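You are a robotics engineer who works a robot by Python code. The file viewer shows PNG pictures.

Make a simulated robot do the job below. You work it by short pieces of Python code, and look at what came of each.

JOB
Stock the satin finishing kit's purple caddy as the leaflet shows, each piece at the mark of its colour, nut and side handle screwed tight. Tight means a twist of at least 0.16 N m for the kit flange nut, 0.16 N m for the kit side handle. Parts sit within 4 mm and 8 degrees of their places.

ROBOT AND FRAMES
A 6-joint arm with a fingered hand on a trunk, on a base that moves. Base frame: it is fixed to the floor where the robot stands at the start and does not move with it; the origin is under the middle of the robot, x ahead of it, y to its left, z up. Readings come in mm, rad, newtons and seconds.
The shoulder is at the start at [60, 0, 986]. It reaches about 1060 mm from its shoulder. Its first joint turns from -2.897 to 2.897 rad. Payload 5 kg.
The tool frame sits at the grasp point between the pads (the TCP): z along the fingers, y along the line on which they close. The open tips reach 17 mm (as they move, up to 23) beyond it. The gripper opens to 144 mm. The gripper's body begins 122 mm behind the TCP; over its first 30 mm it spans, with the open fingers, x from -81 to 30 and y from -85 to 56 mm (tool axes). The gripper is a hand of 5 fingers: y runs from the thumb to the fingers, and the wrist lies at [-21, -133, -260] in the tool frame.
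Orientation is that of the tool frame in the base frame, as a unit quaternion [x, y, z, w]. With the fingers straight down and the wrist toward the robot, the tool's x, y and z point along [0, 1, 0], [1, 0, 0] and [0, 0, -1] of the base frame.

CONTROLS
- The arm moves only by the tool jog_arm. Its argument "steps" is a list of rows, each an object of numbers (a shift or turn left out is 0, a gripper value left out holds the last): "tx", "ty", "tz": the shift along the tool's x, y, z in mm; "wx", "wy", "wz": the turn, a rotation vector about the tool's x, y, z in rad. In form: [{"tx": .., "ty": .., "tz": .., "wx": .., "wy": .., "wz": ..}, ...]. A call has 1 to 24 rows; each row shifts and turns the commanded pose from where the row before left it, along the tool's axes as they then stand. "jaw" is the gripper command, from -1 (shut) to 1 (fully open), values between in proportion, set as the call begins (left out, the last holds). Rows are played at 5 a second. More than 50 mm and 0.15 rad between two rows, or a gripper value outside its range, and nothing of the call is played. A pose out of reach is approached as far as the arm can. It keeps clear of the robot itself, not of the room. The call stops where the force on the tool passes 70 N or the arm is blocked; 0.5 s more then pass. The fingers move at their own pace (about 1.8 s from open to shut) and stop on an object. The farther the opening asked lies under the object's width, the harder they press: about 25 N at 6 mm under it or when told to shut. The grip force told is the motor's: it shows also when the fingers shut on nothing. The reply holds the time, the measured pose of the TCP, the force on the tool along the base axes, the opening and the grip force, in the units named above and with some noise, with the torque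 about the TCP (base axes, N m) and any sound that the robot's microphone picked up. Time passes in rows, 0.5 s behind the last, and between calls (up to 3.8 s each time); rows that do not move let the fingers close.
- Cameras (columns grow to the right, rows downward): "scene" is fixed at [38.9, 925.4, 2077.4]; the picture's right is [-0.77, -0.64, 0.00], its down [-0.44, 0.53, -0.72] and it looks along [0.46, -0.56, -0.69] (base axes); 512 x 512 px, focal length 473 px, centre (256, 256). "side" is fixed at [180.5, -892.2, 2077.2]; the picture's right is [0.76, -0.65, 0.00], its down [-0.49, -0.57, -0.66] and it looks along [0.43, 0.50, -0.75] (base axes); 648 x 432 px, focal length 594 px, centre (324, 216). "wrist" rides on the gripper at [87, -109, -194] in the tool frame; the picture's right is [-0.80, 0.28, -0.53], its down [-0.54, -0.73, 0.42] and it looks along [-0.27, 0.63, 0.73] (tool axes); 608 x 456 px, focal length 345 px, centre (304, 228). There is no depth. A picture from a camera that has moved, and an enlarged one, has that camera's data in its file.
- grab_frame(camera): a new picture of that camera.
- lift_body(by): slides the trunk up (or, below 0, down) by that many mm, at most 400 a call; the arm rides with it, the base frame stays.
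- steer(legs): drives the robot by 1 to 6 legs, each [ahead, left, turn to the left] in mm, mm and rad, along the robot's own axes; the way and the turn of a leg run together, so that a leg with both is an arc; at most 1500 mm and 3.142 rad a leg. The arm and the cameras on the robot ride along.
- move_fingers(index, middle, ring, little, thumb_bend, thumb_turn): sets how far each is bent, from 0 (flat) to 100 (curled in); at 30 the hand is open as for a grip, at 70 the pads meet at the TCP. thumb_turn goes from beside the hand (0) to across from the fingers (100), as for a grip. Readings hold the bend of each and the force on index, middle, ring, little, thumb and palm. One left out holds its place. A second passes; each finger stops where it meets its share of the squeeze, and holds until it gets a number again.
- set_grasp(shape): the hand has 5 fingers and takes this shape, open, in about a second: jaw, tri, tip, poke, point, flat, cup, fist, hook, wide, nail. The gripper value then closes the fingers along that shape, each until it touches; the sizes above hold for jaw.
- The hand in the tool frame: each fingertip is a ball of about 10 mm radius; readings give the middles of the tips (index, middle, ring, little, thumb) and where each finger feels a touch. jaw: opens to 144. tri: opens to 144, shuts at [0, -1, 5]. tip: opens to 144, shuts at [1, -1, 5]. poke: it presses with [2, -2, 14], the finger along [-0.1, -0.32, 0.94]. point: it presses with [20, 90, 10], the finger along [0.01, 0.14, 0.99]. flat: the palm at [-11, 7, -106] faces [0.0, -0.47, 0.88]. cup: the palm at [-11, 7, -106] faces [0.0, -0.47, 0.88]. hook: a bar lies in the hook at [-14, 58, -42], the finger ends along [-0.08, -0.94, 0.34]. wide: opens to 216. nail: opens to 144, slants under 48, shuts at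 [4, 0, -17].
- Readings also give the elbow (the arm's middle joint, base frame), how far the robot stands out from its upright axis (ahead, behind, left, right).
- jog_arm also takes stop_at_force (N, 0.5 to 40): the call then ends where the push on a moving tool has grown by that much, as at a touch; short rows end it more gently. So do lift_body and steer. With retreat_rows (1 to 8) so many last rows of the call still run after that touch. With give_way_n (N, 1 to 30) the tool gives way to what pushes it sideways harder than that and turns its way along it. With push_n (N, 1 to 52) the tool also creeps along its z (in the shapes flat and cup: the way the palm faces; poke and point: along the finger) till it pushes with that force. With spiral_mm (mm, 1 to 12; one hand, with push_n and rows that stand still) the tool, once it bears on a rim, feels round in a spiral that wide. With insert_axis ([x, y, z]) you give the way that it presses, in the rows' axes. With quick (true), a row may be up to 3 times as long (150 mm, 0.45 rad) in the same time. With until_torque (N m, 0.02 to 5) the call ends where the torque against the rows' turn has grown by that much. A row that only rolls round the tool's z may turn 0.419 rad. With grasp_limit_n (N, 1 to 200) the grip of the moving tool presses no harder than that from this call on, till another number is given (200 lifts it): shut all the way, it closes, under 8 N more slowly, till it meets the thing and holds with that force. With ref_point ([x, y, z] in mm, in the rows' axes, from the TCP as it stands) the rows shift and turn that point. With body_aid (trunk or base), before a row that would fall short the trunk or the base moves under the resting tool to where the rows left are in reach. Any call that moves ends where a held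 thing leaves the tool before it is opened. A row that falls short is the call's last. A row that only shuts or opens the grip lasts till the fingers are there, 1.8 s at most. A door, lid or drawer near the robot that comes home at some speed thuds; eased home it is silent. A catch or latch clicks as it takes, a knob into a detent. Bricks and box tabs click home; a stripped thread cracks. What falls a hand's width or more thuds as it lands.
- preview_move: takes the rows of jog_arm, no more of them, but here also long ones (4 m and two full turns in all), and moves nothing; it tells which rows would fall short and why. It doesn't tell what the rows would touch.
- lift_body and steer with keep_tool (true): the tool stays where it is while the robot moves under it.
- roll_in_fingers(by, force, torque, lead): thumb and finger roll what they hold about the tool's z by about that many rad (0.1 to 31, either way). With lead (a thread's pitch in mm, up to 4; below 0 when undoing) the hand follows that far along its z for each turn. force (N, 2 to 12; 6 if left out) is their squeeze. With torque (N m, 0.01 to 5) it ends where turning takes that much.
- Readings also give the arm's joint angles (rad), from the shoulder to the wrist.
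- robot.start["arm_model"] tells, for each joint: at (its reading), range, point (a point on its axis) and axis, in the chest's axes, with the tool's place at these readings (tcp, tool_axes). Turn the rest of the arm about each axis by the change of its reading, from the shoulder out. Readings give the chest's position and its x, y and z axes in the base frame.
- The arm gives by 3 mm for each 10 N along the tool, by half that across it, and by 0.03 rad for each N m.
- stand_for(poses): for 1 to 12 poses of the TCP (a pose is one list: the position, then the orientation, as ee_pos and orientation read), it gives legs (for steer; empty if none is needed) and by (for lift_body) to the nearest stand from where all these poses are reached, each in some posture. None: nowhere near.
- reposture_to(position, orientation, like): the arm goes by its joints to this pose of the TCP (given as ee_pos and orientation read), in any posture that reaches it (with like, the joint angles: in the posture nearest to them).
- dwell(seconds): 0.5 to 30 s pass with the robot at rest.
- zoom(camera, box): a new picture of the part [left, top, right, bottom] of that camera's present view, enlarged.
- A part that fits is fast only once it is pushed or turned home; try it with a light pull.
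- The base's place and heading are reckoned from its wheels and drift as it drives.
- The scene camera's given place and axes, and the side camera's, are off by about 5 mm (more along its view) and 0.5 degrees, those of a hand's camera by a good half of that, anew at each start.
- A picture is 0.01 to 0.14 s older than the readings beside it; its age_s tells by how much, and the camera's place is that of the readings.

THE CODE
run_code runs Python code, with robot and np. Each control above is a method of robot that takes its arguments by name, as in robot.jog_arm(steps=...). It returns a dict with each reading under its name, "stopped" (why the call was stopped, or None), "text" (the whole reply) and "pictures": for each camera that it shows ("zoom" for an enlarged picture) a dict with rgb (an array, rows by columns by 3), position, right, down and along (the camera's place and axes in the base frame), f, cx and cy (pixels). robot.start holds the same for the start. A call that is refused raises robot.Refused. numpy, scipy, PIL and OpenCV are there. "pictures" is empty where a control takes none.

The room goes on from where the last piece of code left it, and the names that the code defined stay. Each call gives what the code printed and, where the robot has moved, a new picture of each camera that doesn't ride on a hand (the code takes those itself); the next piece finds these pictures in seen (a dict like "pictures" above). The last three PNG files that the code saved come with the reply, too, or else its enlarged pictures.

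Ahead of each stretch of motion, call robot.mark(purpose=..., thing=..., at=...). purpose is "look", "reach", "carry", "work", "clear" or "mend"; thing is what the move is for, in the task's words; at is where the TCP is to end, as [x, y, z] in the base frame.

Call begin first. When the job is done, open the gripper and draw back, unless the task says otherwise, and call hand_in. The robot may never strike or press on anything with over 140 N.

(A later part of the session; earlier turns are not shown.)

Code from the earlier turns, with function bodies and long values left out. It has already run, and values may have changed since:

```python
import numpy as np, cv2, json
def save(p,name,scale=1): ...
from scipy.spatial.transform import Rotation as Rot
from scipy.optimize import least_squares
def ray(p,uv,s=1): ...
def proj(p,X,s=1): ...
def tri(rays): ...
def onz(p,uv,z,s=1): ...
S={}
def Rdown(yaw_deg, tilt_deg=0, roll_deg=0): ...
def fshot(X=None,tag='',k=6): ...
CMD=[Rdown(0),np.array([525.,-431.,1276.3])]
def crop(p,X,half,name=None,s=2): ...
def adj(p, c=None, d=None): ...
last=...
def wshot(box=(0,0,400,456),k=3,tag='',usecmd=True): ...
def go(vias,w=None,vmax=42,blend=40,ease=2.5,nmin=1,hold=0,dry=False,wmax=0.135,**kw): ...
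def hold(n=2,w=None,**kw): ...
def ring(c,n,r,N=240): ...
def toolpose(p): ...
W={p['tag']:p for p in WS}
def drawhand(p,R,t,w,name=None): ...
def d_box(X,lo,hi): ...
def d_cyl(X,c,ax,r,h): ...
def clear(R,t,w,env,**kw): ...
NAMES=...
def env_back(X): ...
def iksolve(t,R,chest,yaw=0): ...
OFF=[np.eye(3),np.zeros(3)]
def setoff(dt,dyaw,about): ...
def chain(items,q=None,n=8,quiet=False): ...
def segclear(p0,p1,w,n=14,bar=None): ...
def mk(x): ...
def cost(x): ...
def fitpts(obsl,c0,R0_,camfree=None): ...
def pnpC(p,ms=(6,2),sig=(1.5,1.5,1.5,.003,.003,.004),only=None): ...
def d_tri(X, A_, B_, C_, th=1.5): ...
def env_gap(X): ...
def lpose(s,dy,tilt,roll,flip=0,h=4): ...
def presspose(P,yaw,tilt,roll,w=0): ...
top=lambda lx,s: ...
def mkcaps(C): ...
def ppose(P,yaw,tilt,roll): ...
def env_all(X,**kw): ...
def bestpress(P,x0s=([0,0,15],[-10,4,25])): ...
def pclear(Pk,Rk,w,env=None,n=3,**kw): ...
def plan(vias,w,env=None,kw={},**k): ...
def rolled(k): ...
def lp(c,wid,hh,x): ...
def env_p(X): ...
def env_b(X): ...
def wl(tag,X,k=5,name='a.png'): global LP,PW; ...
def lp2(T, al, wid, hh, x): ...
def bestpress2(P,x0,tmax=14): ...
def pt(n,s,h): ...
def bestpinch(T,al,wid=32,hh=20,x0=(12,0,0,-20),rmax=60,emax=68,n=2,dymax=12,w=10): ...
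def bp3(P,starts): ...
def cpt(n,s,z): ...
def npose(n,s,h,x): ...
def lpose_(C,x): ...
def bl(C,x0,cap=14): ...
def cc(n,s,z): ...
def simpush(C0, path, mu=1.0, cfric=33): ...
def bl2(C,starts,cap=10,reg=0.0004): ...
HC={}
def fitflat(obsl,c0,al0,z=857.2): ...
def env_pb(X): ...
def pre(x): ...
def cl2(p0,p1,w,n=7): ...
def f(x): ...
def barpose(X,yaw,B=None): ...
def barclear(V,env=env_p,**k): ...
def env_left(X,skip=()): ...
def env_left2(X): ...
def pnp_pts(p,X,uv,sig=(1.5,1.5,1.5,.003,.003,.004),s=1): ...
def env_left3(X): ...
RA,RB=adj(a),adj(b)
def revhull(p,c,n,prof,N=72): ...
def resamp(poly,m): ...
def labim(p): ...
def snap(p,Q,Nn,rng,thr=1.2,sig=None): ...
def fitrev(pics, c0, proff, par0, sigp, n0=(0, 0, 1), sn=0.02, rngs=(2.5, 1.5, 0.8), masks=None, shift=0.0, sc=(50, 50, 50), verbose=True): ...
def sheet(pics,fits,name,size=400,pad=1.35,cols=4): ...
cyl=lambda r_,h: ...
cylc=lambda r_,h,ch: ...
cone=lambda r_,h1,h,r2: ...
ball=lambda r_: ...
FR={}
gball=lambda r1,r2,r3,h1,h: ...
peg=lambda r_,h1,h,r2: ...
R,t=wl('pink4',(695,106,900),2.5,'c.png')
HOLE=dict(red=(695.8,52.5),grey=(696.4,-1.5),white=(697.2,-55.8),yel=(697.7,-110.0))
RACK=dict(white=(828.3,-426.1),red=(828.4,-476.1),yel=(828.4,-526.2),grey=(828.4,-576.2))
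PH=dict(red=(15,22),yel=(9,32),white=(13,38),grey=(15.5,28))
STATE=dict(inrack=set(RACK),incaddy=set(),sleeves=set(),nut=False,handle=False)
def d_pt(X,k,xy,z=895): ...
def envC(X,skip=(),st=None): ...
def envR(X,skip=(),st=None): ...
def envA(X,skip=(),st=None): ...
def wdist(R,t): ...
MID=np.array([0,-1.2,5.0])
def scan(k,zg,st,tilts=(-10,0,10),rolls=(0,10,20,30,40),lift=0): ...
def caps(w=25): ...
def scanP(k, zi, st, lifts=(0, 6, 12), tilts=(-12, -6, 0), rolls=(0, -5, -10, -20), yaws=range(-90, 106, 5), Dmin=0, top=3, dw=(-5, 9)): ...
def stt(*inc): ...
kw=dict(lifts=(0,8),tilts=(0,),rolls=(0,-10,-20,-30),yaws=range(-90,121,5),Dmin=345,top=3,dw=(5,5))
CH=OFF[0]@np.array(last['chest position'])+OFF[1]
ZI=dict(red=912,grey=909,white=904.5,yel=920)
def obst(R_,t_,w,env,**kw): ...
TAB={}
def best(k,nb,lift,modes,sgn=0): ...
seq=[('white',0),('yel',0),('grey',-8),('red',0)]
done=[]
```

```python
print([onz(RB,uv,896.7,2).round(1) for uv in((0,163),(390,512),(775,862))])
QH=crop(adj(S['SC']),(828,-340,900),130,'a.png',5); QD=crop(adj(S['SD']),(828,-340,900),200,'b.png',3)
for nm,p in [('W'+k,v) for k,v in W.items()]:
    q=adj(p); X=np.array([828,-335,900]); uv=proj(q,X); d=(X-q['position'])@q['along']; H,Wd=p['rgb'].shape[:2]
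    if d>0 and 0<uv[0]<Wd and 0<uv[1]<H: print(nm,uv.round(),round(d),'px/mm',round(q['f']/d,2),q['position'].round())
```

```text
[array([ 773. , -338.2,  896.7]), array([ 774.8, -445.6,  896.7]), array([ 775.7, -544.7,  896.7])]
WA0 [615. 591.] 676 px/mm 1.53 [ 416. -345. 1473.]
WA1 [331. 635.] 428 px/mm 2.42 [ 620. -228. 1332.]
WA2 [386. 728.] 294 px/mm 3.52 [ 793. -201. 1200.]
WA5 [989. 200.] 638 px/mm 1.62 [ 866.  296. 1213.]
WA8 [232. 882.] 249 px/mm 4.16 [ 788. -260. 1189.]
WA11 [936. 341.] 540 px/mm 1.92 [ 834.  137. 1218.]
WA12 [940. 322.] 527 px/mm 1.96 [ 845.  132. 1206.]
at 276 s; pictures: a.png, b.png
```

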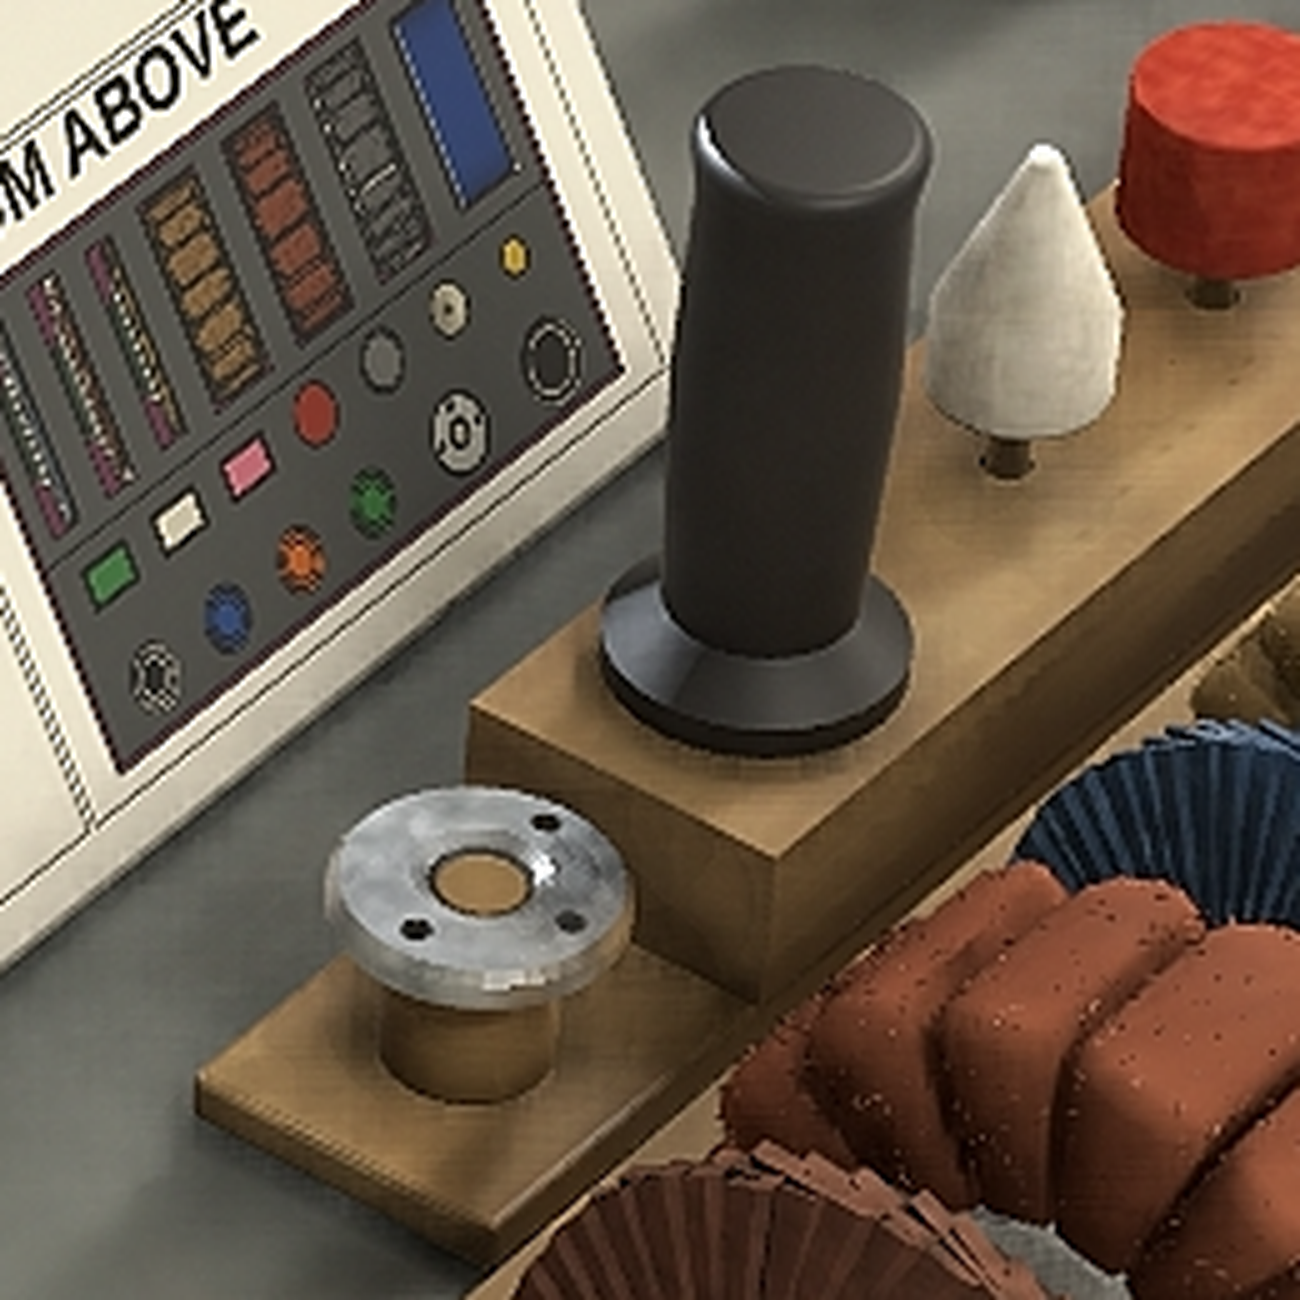

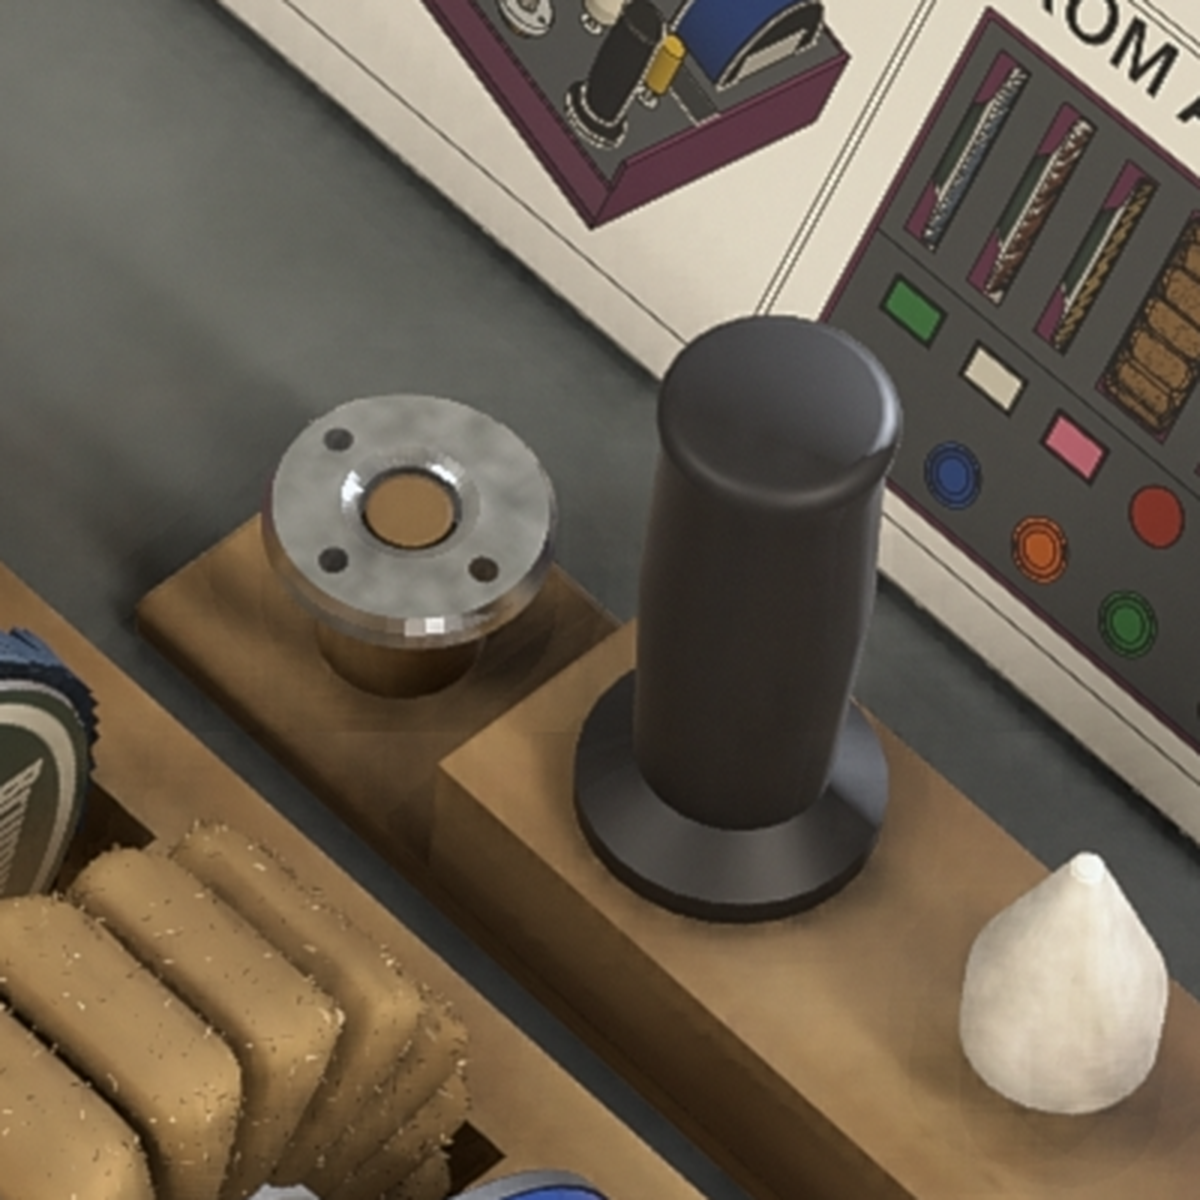

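```python
print('htop',tri([ray(QH,(812,133),5),ray(QD,(779,403),3)])); print('flange',tri([ray(QH,(757,641),5),ray(QD,(731,783),3)])); print('nut',tri([ray(QH,(480,880),5),ray(QD,(410,508),3)]))
Q2=crop(adj(W['A2']),(828,-320,890),230); Q8=crop(adj(W['A8']),(828,-320,890),300)
FN=fitrev([QH,QD,Q2,Q8],(828.5,-304.5,876),lambda r_,h,c:[(r_-c,0),(r_,c),(r_,h-c),(r_-c,h)],(21,8,1),(2,2,0.3),sn=0.005)
sheet([QH,QD,Q2,Q8],[FN],'a.png',350); save(Q8,'b.png',2)
def envR(X,skip=(),st=None):
    st=st or STATE; d=env_back(X)
    d['prack']=d_box(X,(803,-602,850),(853,-335,881)); d['wrack']=d_box(X,(632,-590,850),(776,-180,897)); d['nutbase']=d_box(X,(803,-335,850),(853,-278,857))
    for k in st['inrack']:
        if k not in skip: d['rk_'+k]=d_pt(X,k,RACK[k])
    if not st['handle'] and 'handle' not in skip: d['handle']=np.minimum(d_cyl(X,(828.4,-365,926),(0,0,1),16,92),d_cyl(X,(828.4,-365,885),(0,0,1),22,10))
    if not st['nut'] and 'nut' not in skip: d['nut']=d_cyl(X,(828.4,-304,872),(0,0,1),21,25)
    return d
done=[]
for k,roll in seq:
    D=int(2*PH[k][0]); o=[]
    for yaw in range(-80,21,10):
        R_=Rdown(yaw,0,roll); t_=np.r_[RACK[k],ZI[k]]-R_@MID
        c=clear(R_,t_,D+12,envR,skip=(k,),st=stt(*done)); o.append((yaw,round(float(c[0])),c[1][:8],NAMES[c[2]],round(wdist(R_,t_))))
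    print(k,[x for x in o if x[4]<775]); done.append(k)
```

```text
htop (array([ 828.32, -365.68,  970.25]), [np.float64(0.009214205348201695), np.float64(0.009214205348299831)])
flange (array([ 828.24, -366.29,  885.86]), [np.float64(0.13538933700428435), np.float64(0.13538933700427144)])
nut (array([ 828.26, -303.91,  883.32]), [np.float64(0.2046290734602447), np.float64(0.20462907345993334)])
c [ 828.31 -303.69  876.89] n [-0.  0.  1.] par [20.01  6.63  1.13] shifts  pts [58, 54, 57, 49] med 0.13777179425141864
white [(-80, -16, 'handle', 'th1', 635), (-70, -10, 'handle', 'th1', 627), (-60, -3, 'handle', 'th2', 623), (-50, 5, 'handle', 'th2', 624), (-40, 10, 'prack', 'th0', 630), (-30, 11, 'prack', 'th0', 641), (-20, 11, 'wrack', 'th0', 655), (-10, 10, 'wrack', 'th0', 673), (0, 10, 'wrack', 'th0', 693), (10, 10, 'wrack', 'th0', 715), (20, 11, 'wrack', 'th0', 738)]
yel [(-80, -4, 'rk_red', 'th0', 709), (-70, -1, 'rk_red', 'th0', 703), (-60, 4, 'rk_red', 'th0', 702), (-50, 8, 'rk_red', 'th0', 705), (-40, 13, 'rk_red', 'th0', 713), (-30, 17, 'rk_red', 'th0', 725), (-20, 22, 'rk_red', 'th0', 741), (-10, 22, 'wrack', 'th0', 760)]
grey [(-80, 15, 'prack', 'th0', 764), (-70, 15, 'prack', 'th0', 752), (-60, 15, 'prack', 'th0', 744), (-50, 15, 'prack', 'th0', 741), (-40, 15, 'prack', 'th0', 742), (-30, 13, 'wrack', 'th0', 748), (-20, 11, 'wrack', 'th0', 759), (-10, 10, 'wrack', 'th0', 773)]
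red [(-80, 18, 'prack', 'th0', 671), (-70, 18, 'prack', 'th0', 664), (-60, 18, 'prack', 'th0', 662), (-50, 18, 'prack', 'th0', 664), (-40, 18, 'prack', 'th0', 671), (-30, 15, 'wrack', 'th0', 682), (-20, 13, 'wrack', 'th0', 698), (-10, 12, 'wrack', 'th0', 716), (0, 12, 'wrack', 'th0', 736), (10, 12, 'wrack', 'th0', 759)]
at 276 s; pictures: a.png, b.png
```

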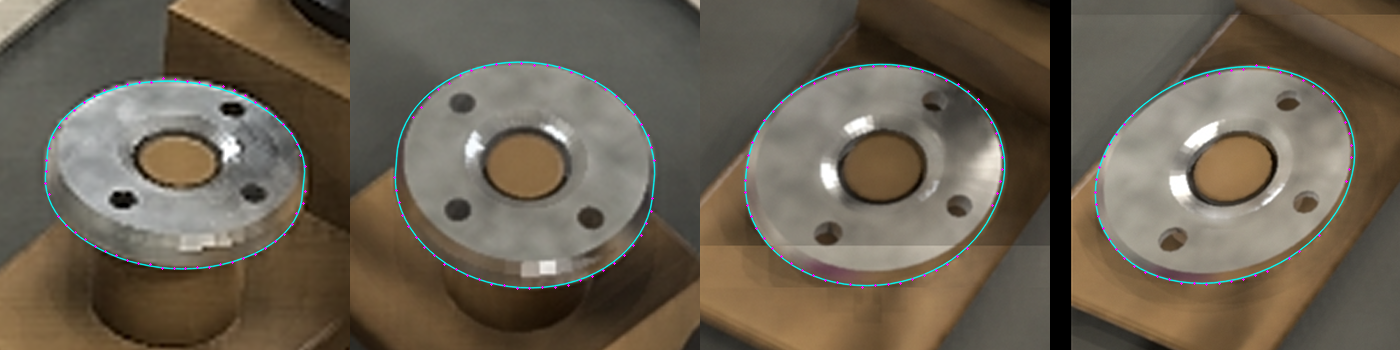

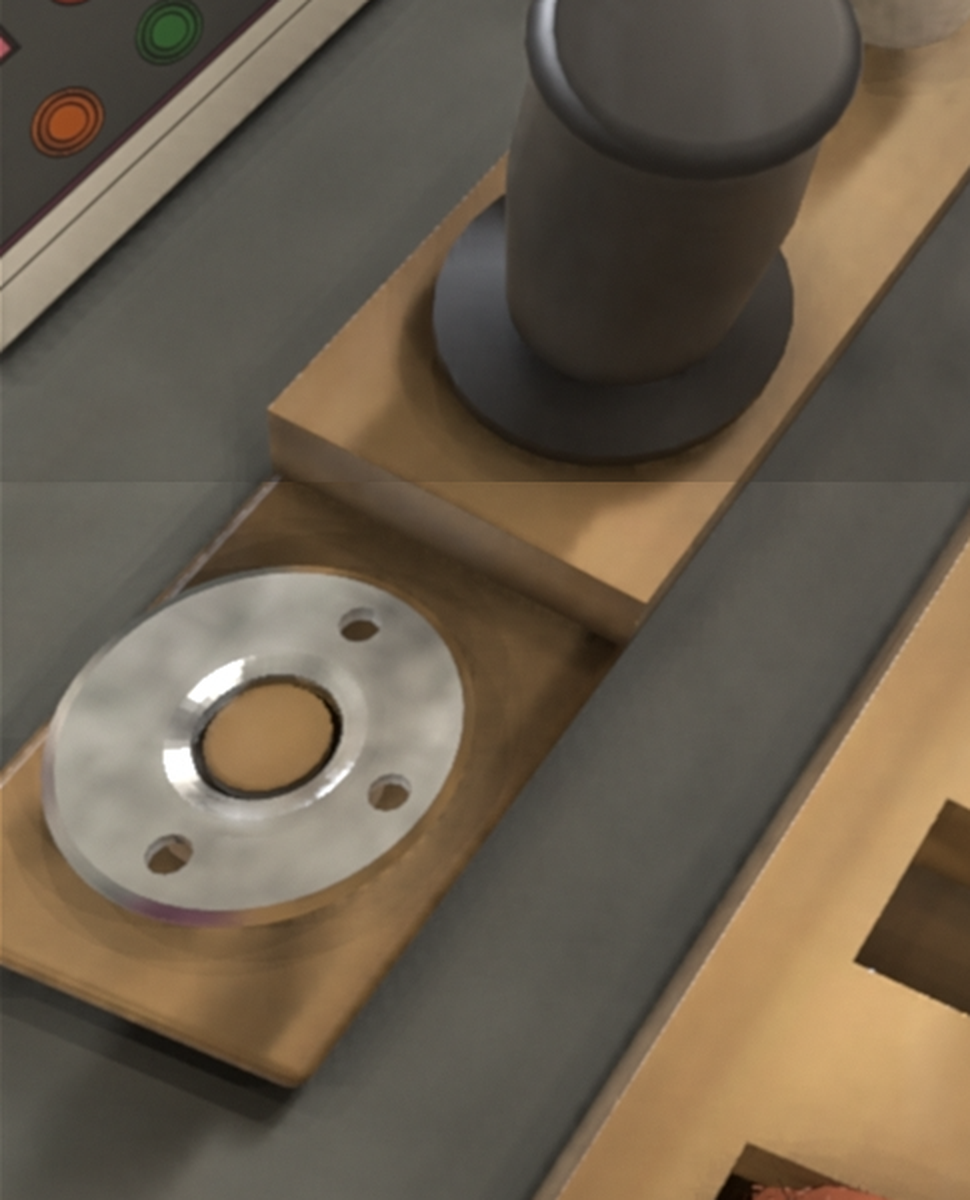

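```python
PROF={k:FR[k]['prof'] for k in FR}; PROF['red']=cyl(14.9,21.7)
def handmask(p,w,grow=1.5):
    R_,t_=p['tool'] if p['cam']=='wrist' and p.get('d') is None else (toolpose(p) if p['cam']=='wrist' else (CMD[0],CMD[1]))
    q=adj(p) if p.get('raw',True) and p['cam']=='wrist' else p
    P_,Rr_,ID=caps(w); keep=ID<7; X=P_[keep]@R_.T+t_; Rr_=Rr_[keep]; m=np.zeros(p['rgb'].shape[:2],np.uint8)
    for x_,r_,i in zip(X,Rr_,ID[keep]):
        d=x_-q['position']; L=np.linalg.norm(d)
        if p['cam']=='wrist' and i<3: continue
        u=proj(q,ring(x_,d/L,r_+grow,24)); cv2.fillPoly(m,[u.round().astype(np.int32)],255)
    return lambda U:m[np.clip(U[:,1].astype(int),0,m.shape[0]-1),np.clip(U[:,0].astype(int),0,m.shape[1]-1)]==0
def pnp_rev(p,items,w,sig=(2,2,2,.003,.003,.004),rngs=(4,2,1,0.7),name='c.png'):
    # pose of a wrist picture from the outlines of known upright solids: items = [(foot, profile)]
    d=np.zeros(6) if p.get('d') is None else p['d'].copy(); p['d']=d; labim(p); mk=handmask(p,w)
    for rg in rngs:
        q=adj(p,None,d); ob=[]; pp=[]
        for c,pr in items:
            ppm=q['f']/((np.array(c)-q['position'])@q['along']); Q,Nn=resamp(revhull(q,c,(0,0,1),pr)[0],60); U,ok=snap(q,Q,Nn,rg*ppm); ok&=mk(U); ob.append(U[ok]); pp.append(ppm)
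        def f(d):
            q=adj(p,None,d); o=[d/np.array(sig)]
            for (c,pr),U,ppm in zip(items,ob,pp):
                if len(U): eq=revhull(q,c,(0,0,1),pr)[1]; o.append((U@eq[:,:2].T+eq[:,2]).max(1)/ppm/0.5)
            return np.concatenate(o)
        s=least_squares(f,d,loss='cauchy',x_scale=np.array(sig),max_nfev=25); d=s.x
    p['d']=d; q=adj(p); print('d',d[:3],np.degrees(d[3:]),'pts',[len(u) for u in ob],'med',np.median(np.abs(s.fun[6:]))*0.5)
    R,t=toolpose(p); print('true-cmd',t-CMD[1],np.degrees(Rot.from_matrix(R@CMD[0].T).as_rotvec()))
    if name:
        im=np.ascontiguousarray(p['rgb']).copy()
        for (c,pr),U in zip(items,ob):
            cv2.polylines(im,[((revhull(q,c,(0,0,1),pr)[0]-0.5)*8).round().astype(np.int32)],True,(0,255,255),1,cv2.LINE_AA,3)
            for u in U: cv2.circle(im,tuple(u.astype(int).tolist()),1,(255,0,255),-1)
        save(im,name)
    return R,t
def rackitems(): return [((*RACK[k],894.9),PROF[k]) for k in STATE['inrack']]
CMD[0],CMD[1]=R,t
k='white'; Rg=Rdown(-25,0,0); tg=np.r_[RACK[k],ZI[k]]-Rg@MID
c0=CMD[1].copy(); CMD[1]=c0+[0,-0.5,32]
V=[((697,60,1010),Rdown(78,-5,0)),((715,-200,1020),Rdown(20,0,0)),((790,-415,1005),Rdown(-20,0,0)),(tg+[0,0,62],Rg),(tg+[0,0,42],Rg)]
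plan(V,40,envA,blend=40); chain(V); rows,Pk,Rk=go(V,dry=True,blend=40); CMD[1]=c0; print(Pk[-5:].round())
```

```text
clear [20, 32, 48, 58, 56, 54, 51, 50, 53, 54, 70, 101, 90, 49, 23, 25, 38, 26, 18] min 17.9 rk_white th0
[ 697   60 1010] [ 0.58  0.01  2.06  0.16  1.71 -2.69] err 0.0 0.0 minbend 1.7
[ 715 -200 1020] [ 0.98  0.14  1.85  0.35  1.3  -2.02] err 0.0 0.0 minbend 1.3
[ 790 -415 1005] [ 1.01  0.53  1.34  0.29  0.94 -1.2 ] err 0.0 0.0 minbend 0.94
[ 829. -427.  972.] [ 0.96  0.63  1.28  0.26  0.83 -1.02] err 0.0 0.0 minbend 0.83
[ 829. -427.  952.] [ 0.96  0.65  1.3   0.29  0.79 -1.04] err 0.0 0.0 minbend 0.79
18 rows; every row is in reach
fingertips at the last pose, as now bent (base frame): [[853.0, -433.0, 915.0], [819.0, -431.0, 992.0], [805.0, -449.0, 1003.0], [798.0, -463.0, 1012.0], [803.0, -410.0, 917.0]]
[[ 769. -354. 1009.]
 [ 784. -393. 1005.]
 [ 809. -420.  987.]
 [ 829. -426.  965.]
 [ 829. -427.  952.]]
at 276 s; pictures: scene, side
```

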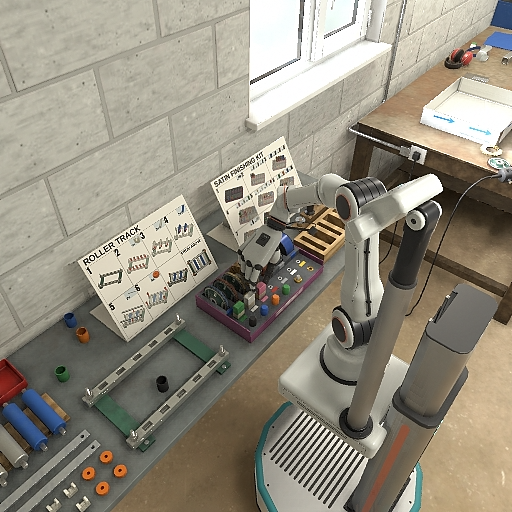

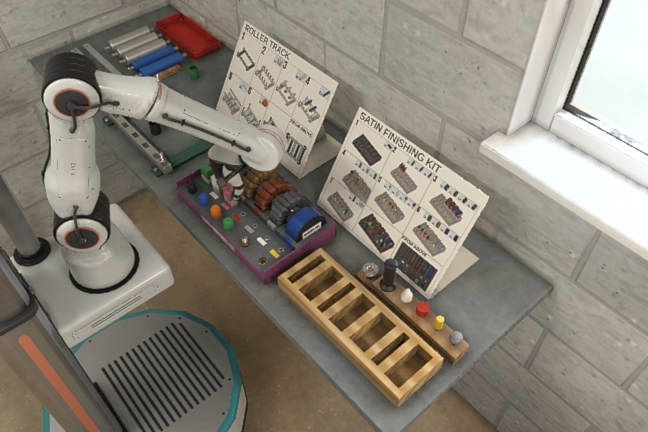

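```python
r=go([(CMD[1]+[0,-0.5,32],None)],vmax=20)
robot.mark(purpose='reach',thing='white mounted point',at=[float(v) for v in tg])
V=[((697,60,1010),Rdown(78,-5,0)),((715,-200,1020),Rdown(20,0,0)),((785,-422,1008),Rdown(-20,0,0)),(tg+[0,0,62],Rg),(tg+[0,0,42],Rg)]
r=go(V,w=40,blend=40)
p=wshot((0,0,400,440),3,'ptW',usecmd=False); R,t=pnp_rev(p,rackitems(),40)
a,b=fshot((828,-440,920)); LA,LB=adj(a),adj(b); drawhand(LB,R,t,40,'b.png')
```

```text
t 276.6 | ee_pos [696.6, 110.3, 969.9] | force [0.7, -0.4, -0.4] | moment [0.01, 0.01, -0.03] | grip_width 37.4 | finger_force 0.1 | finger forces [0.0, 0.1, 0.0, 0.0, 0.1, 0.1] | yaw 90.7 tilt 6.7
    meas-cmd [-0.33 -0.16 -0.75] [-0.03 -0.06  0.04]
t 281.0 | ee_pos [828.0, -421.6, 951.3] | force [0.2, -0.4, -0.2] | moment [0.02, 0.01, -0.02] | grip_width 41.1 | finger_force 0.2 | finger forces [0.0, 0.0, 0.0, 0.0, 0.0, 0.0] | yaw -24.9 tilt 0.3
    meas-cmd [-2.68  1.53 -0.2 ] [0.07 0.32 0.05]
d [ 0.97 -1.18  0.73] [-0.1  -0.01  0.04] pts [0, 0, 17, 47] med 0.04309368495793843
true-cmd [0.31 0.92 0.35] [-0.07  0.31  0.2 ]
at 281 s; pictures: scene, side, c.png, b.png
```

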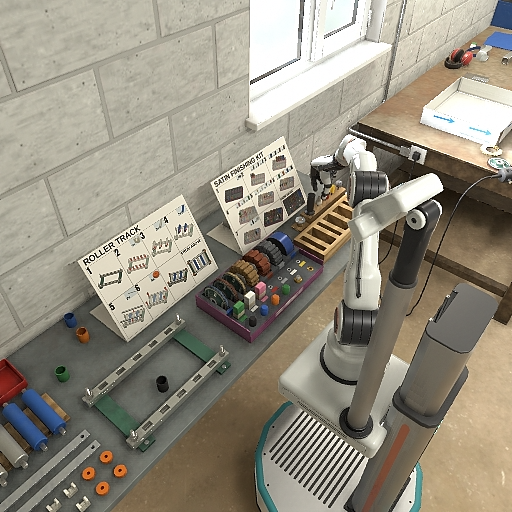

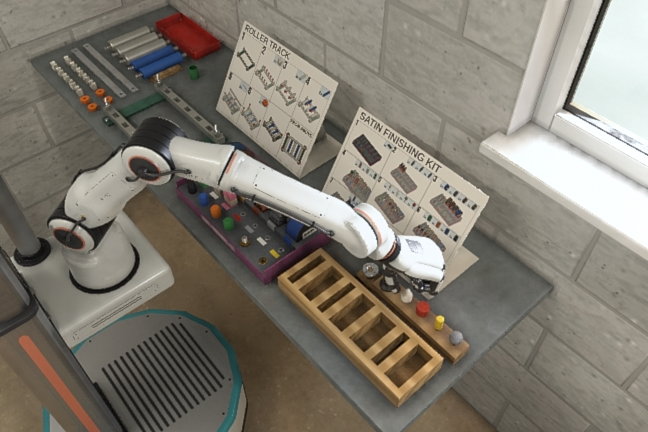

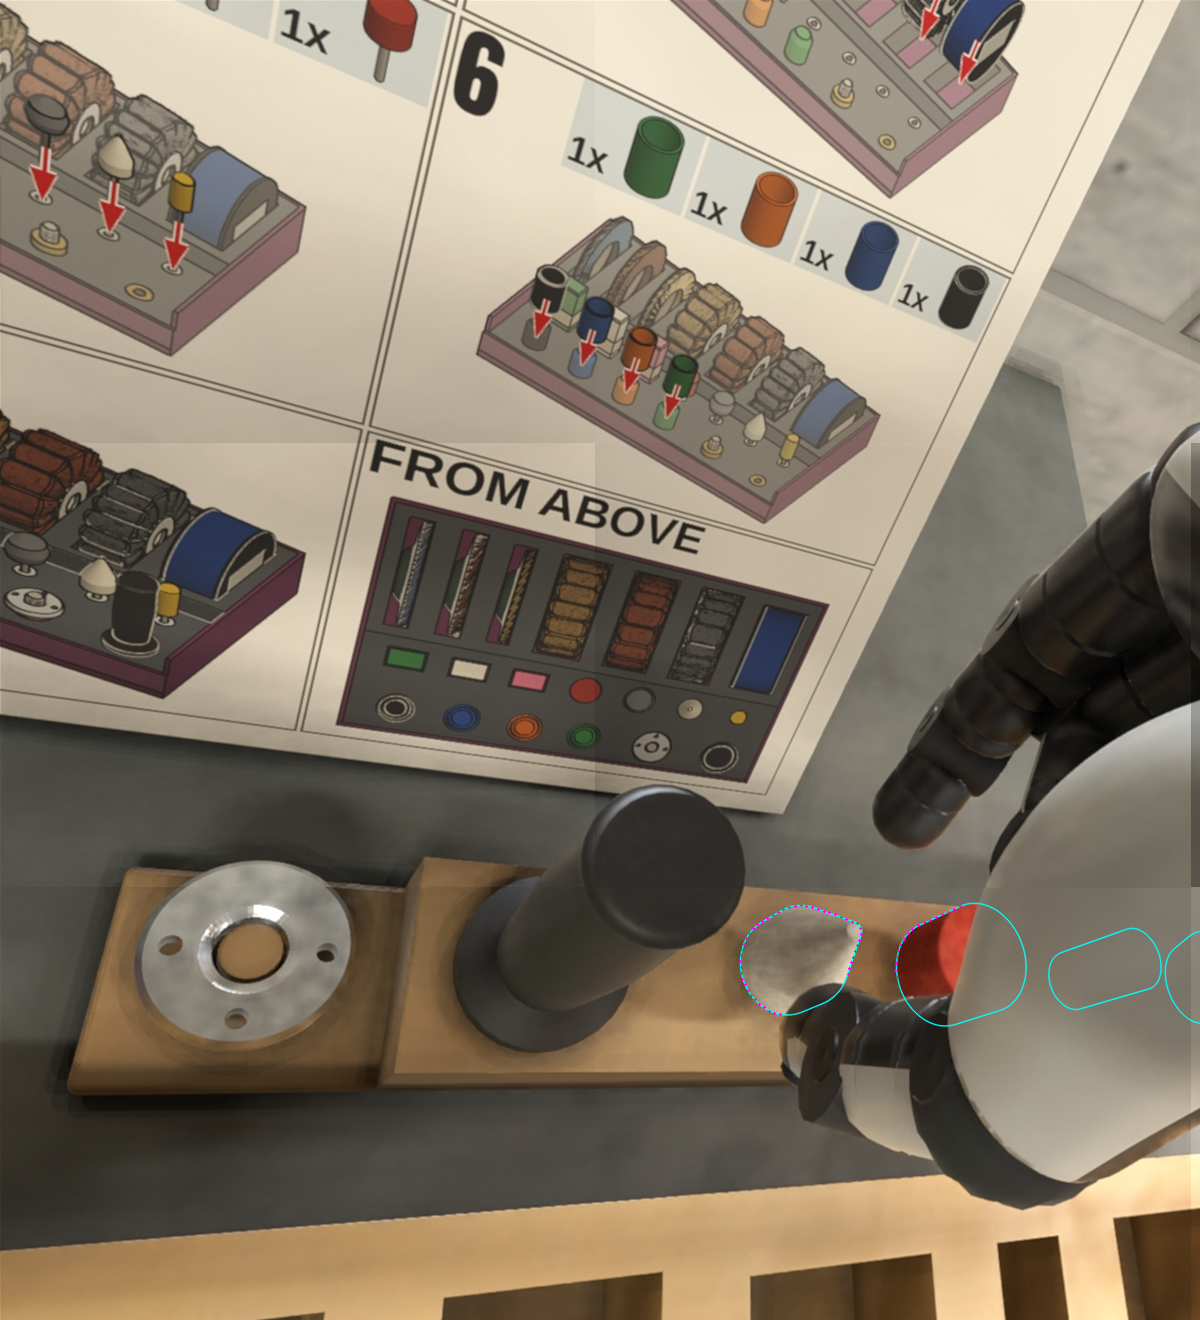

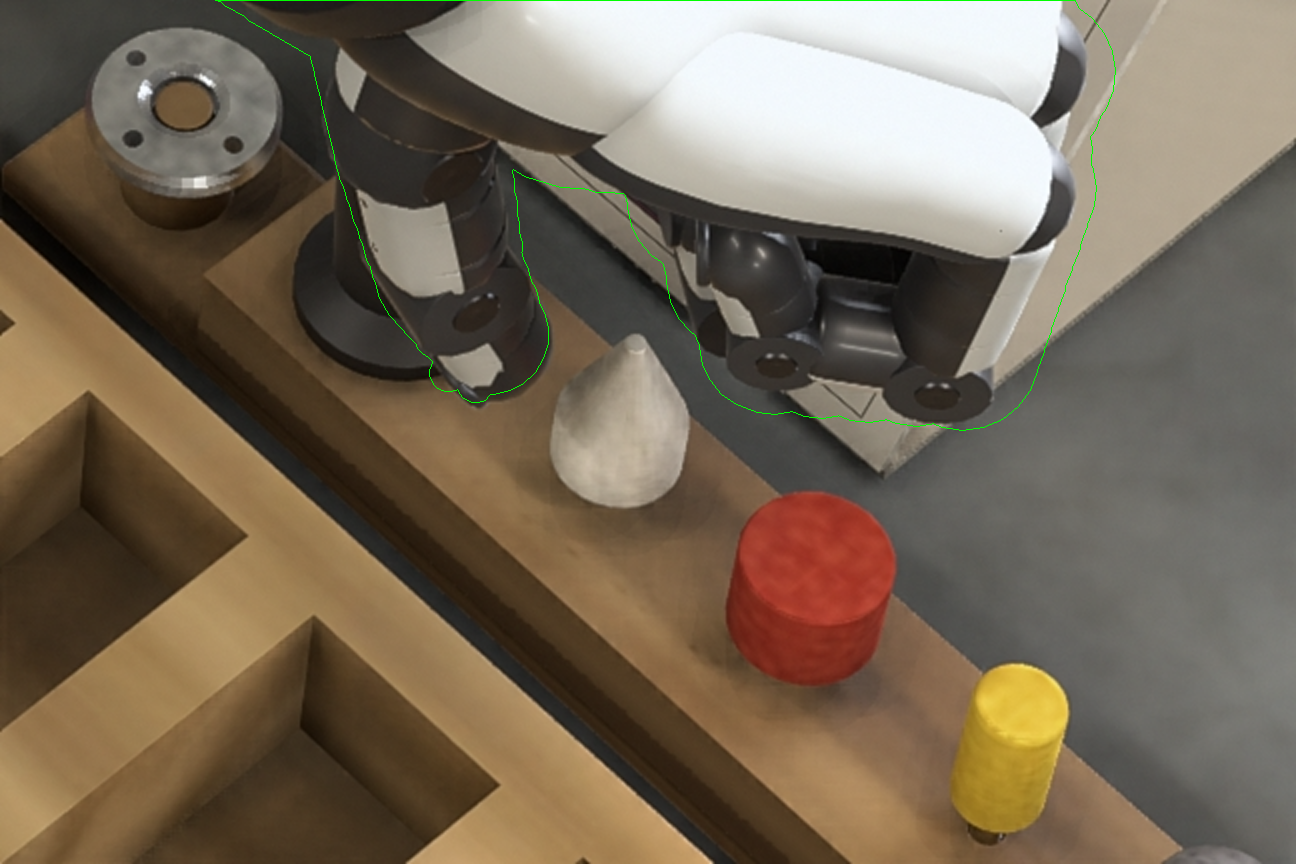

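```python
pnpC(p); R2,t2=toolpose(p); print('by marks',t2-CMD[1])
CMD[0],CMD[1]=R,(t+t2)/2
tg=np.r_[RACK['white'],903.0]-Rg@np.array([0,-1.8,5])
r=go([(tg,Rg)],vmax=20,stop_at_force=None) if False else go([(tg,Rg)],vmax=20)
r=hold(2,w=0,grasp_limit_n=10)
p=wshot((100,200,400,440),3,'ptWg',usecmd=False); save(adj(p),'c.png')
a,b=fshot((828,-426,905)); LA,LB=adj(a),adj(b); save(LA,'a.png',2); save(LB,'b.png',2)
```

```text
marks {'sf04': 0.1, 'sf05': 0.1, 'sf06': 0.1, 'sf14': 0.0, 'sf15': 0.0, 'sf16': 0.1, 'sf24': 0.1, 'sf25': 0.0, 'sf26': 0.0, 'sf36': 0.0, 'rb_taR': 0.2, 'rb_roL': 0.2, 'rb_yeL': 0.1, 'rb_grL': 0.1, 'nh1': 0.2, 'nh2': 0.1, 'pr_BL': 0.8, 'sg00': 0.1, 'sg10': 0.1, 'sg20': 0.0, 'sg01': 0.0, 'sg11': 0.0, 'sg21': 0.0, 'sg02': 0.1, 'sg12': 0.0, 'sg22': 0.1} d [ 1.83 -0.99  0.86] [-0.09  0.11 -0.09]
by marks [0.49 1.01 0.33]
t 282.8 | ee_pos [828.7, -424.3, 909.2] | force [-0.6, -0.1, -0.3] | moment [0.01, 0.01, 0.0] | grip_width 41.1 | finger_force 0.0 | finger forces [0.1, 0.0, 0.0, 0.1, 0.1, 0.0] | yaw -25.2 tilt 0.2
    meas-cmd [-2.53 -0.91  1.2 ] [ 0.12 -0.19 -0.2 ]
t 284.7 | ee_pos [828.6, -424.3, 909.0] | force [0.6, 0.8, -0.8] | moment [-0.01, 0.02, 0.02] | grip_width 22.1 | finger_force 9.9 | finger forces [9.0, 0.0, 0.1, 0.1, 9.5, 0.0] | yaw -25.2 tilt 0.2
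    mean force: [-0.15, -0.14, 0.19] / touch: [[-0.4, 13.9, 4.3], -, -, -, [-0.3, -12.3, 3.5]]
at 285 s; pictures: scene, side, c.png, a.png, b.png
```

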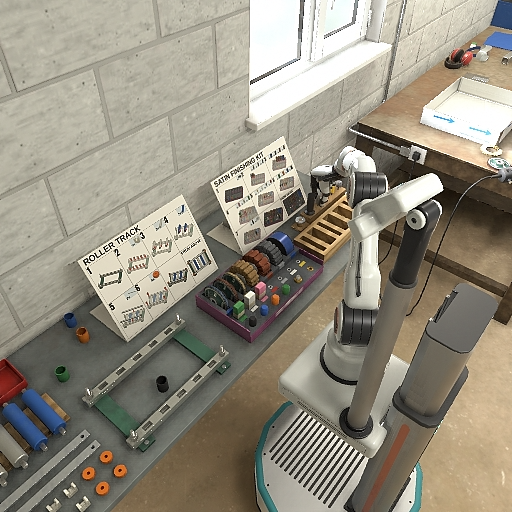

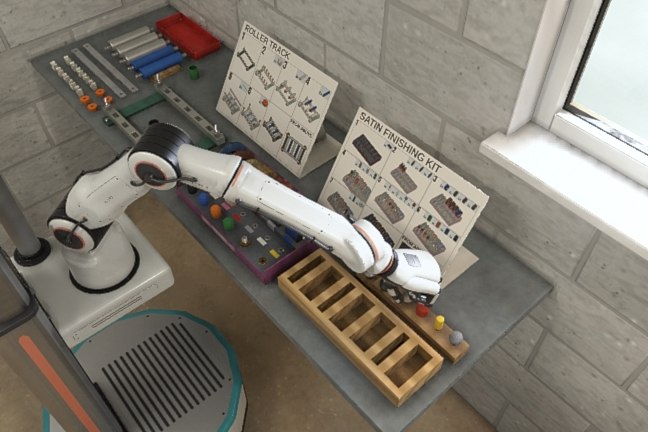

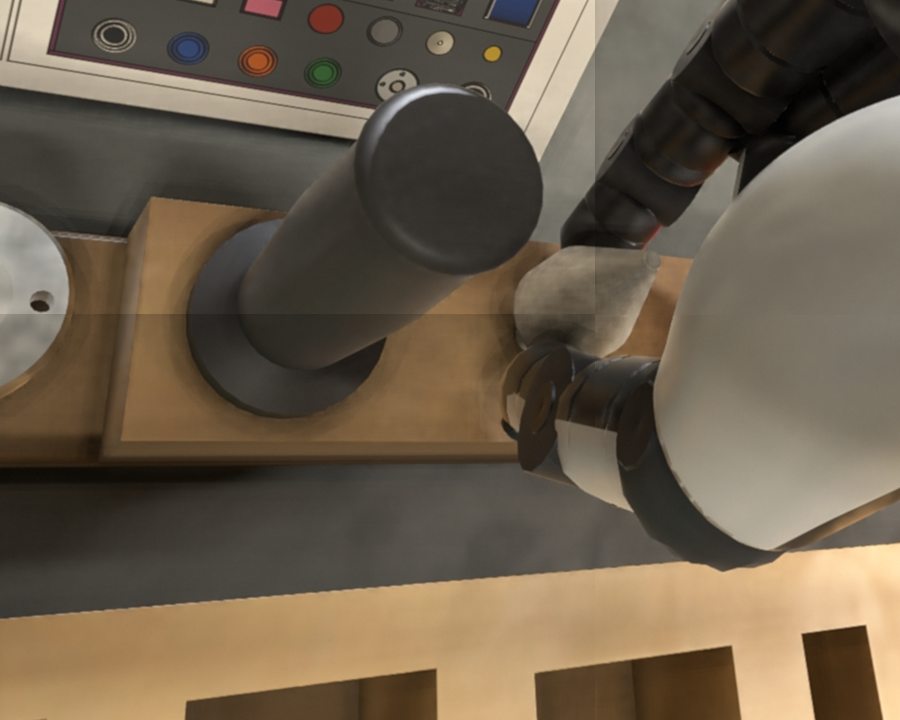

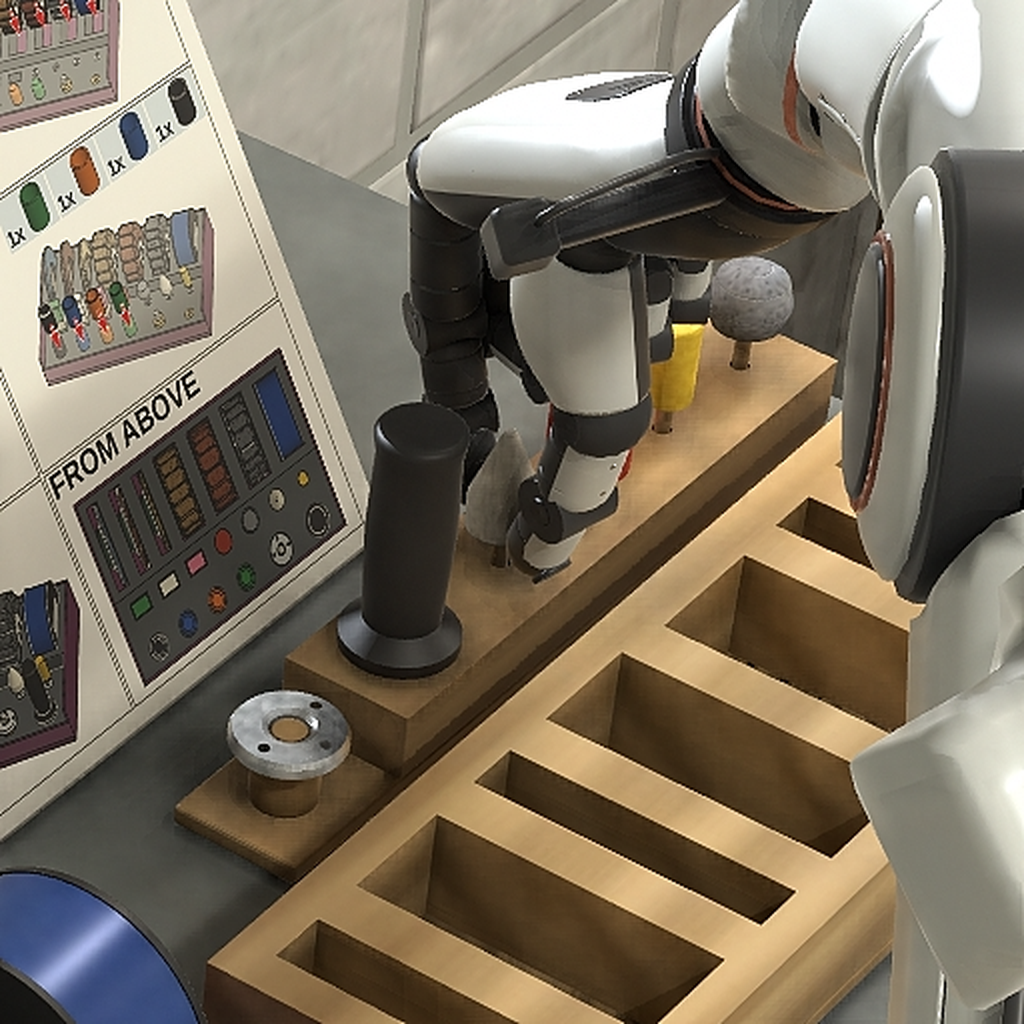

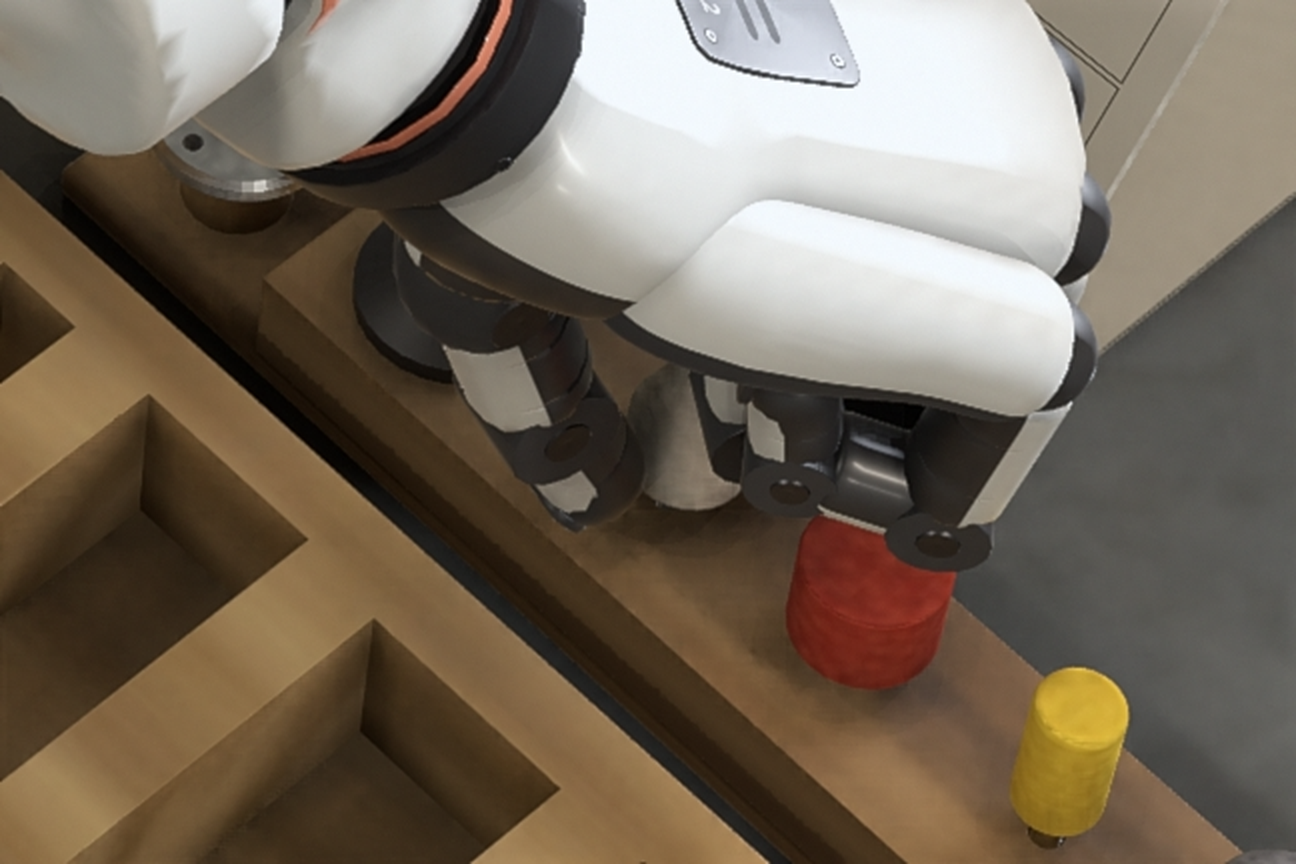

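```python
tw=np.r_[HOLE['white'],908]
robot.mark(purpose='carry',thing='white mounted point',at=[float(v) for v in tw])
r=go([(CMD[1]+[0,0,48],None)],vmax=14)
STATE['inrack'].discard('white')
R,t=wl('ptWl',(828,-426,935),5,'c.png')
a,b=fshot((828,-426,935)); LA,LB=adj(a),adj(b); save(LA,'a.png',2); save(LB,'b.png',2)
```

```text
t 286.4 | ee_pos [829.3, -423.2, 956.8] | force [0.8, -0.2, 0.0] | moment [0.0, 0.05, 0.0] | grip_width 21.7 | finger_force 10.0 | finger forces [8.9, 0.0, 0.0, 0.0, 8.7, 0.0] | yaw -25.2 tilt 0.2
    touch: [[-0.1, 13.9, 4.8], -, -, -, [-0.2, -12.5, 4.0]]
    meas-cmd [-1.93  0.19  0.8 ] [ 0.12 -0.19 -0.2 ]
marks {'sf04': 0.1, 'sf05': 0.1, 'sf06': 0.1, 'sf14': 0.1, 'sf15': 0.0, 'sf16': 0.0, 'sf24': 0.1, 'sf25': 0.0, 'sf26': 0.0, 'sf36': 0.1, 'rb_taR': 0.3, 'rb_roL': 0.1, 'rb_yeL': 0.1, 'rb_grL': 0.1, 'nh1': 0.2, 'nh2': 0.1, 'pr_BL': 0.7, 'sg00': 0.2, 'sg10': 0.1, 'sg20': 0.0, 'sg01': 0.0, 'sg11': 0.0, 'sg21': 0.0, 'sg02': 0.1, 'sg12': 0.0, 'sg22': 0.1} d [ 1.33 -0.53 -0.23] [-0.07  0.1  -0.14]
true-cmd [-0.59 -0.55  1.02] [ 0.02 -0.1  -0.32]
at 286 s; pictures: scene, side, c.png, a.png, b.png
```

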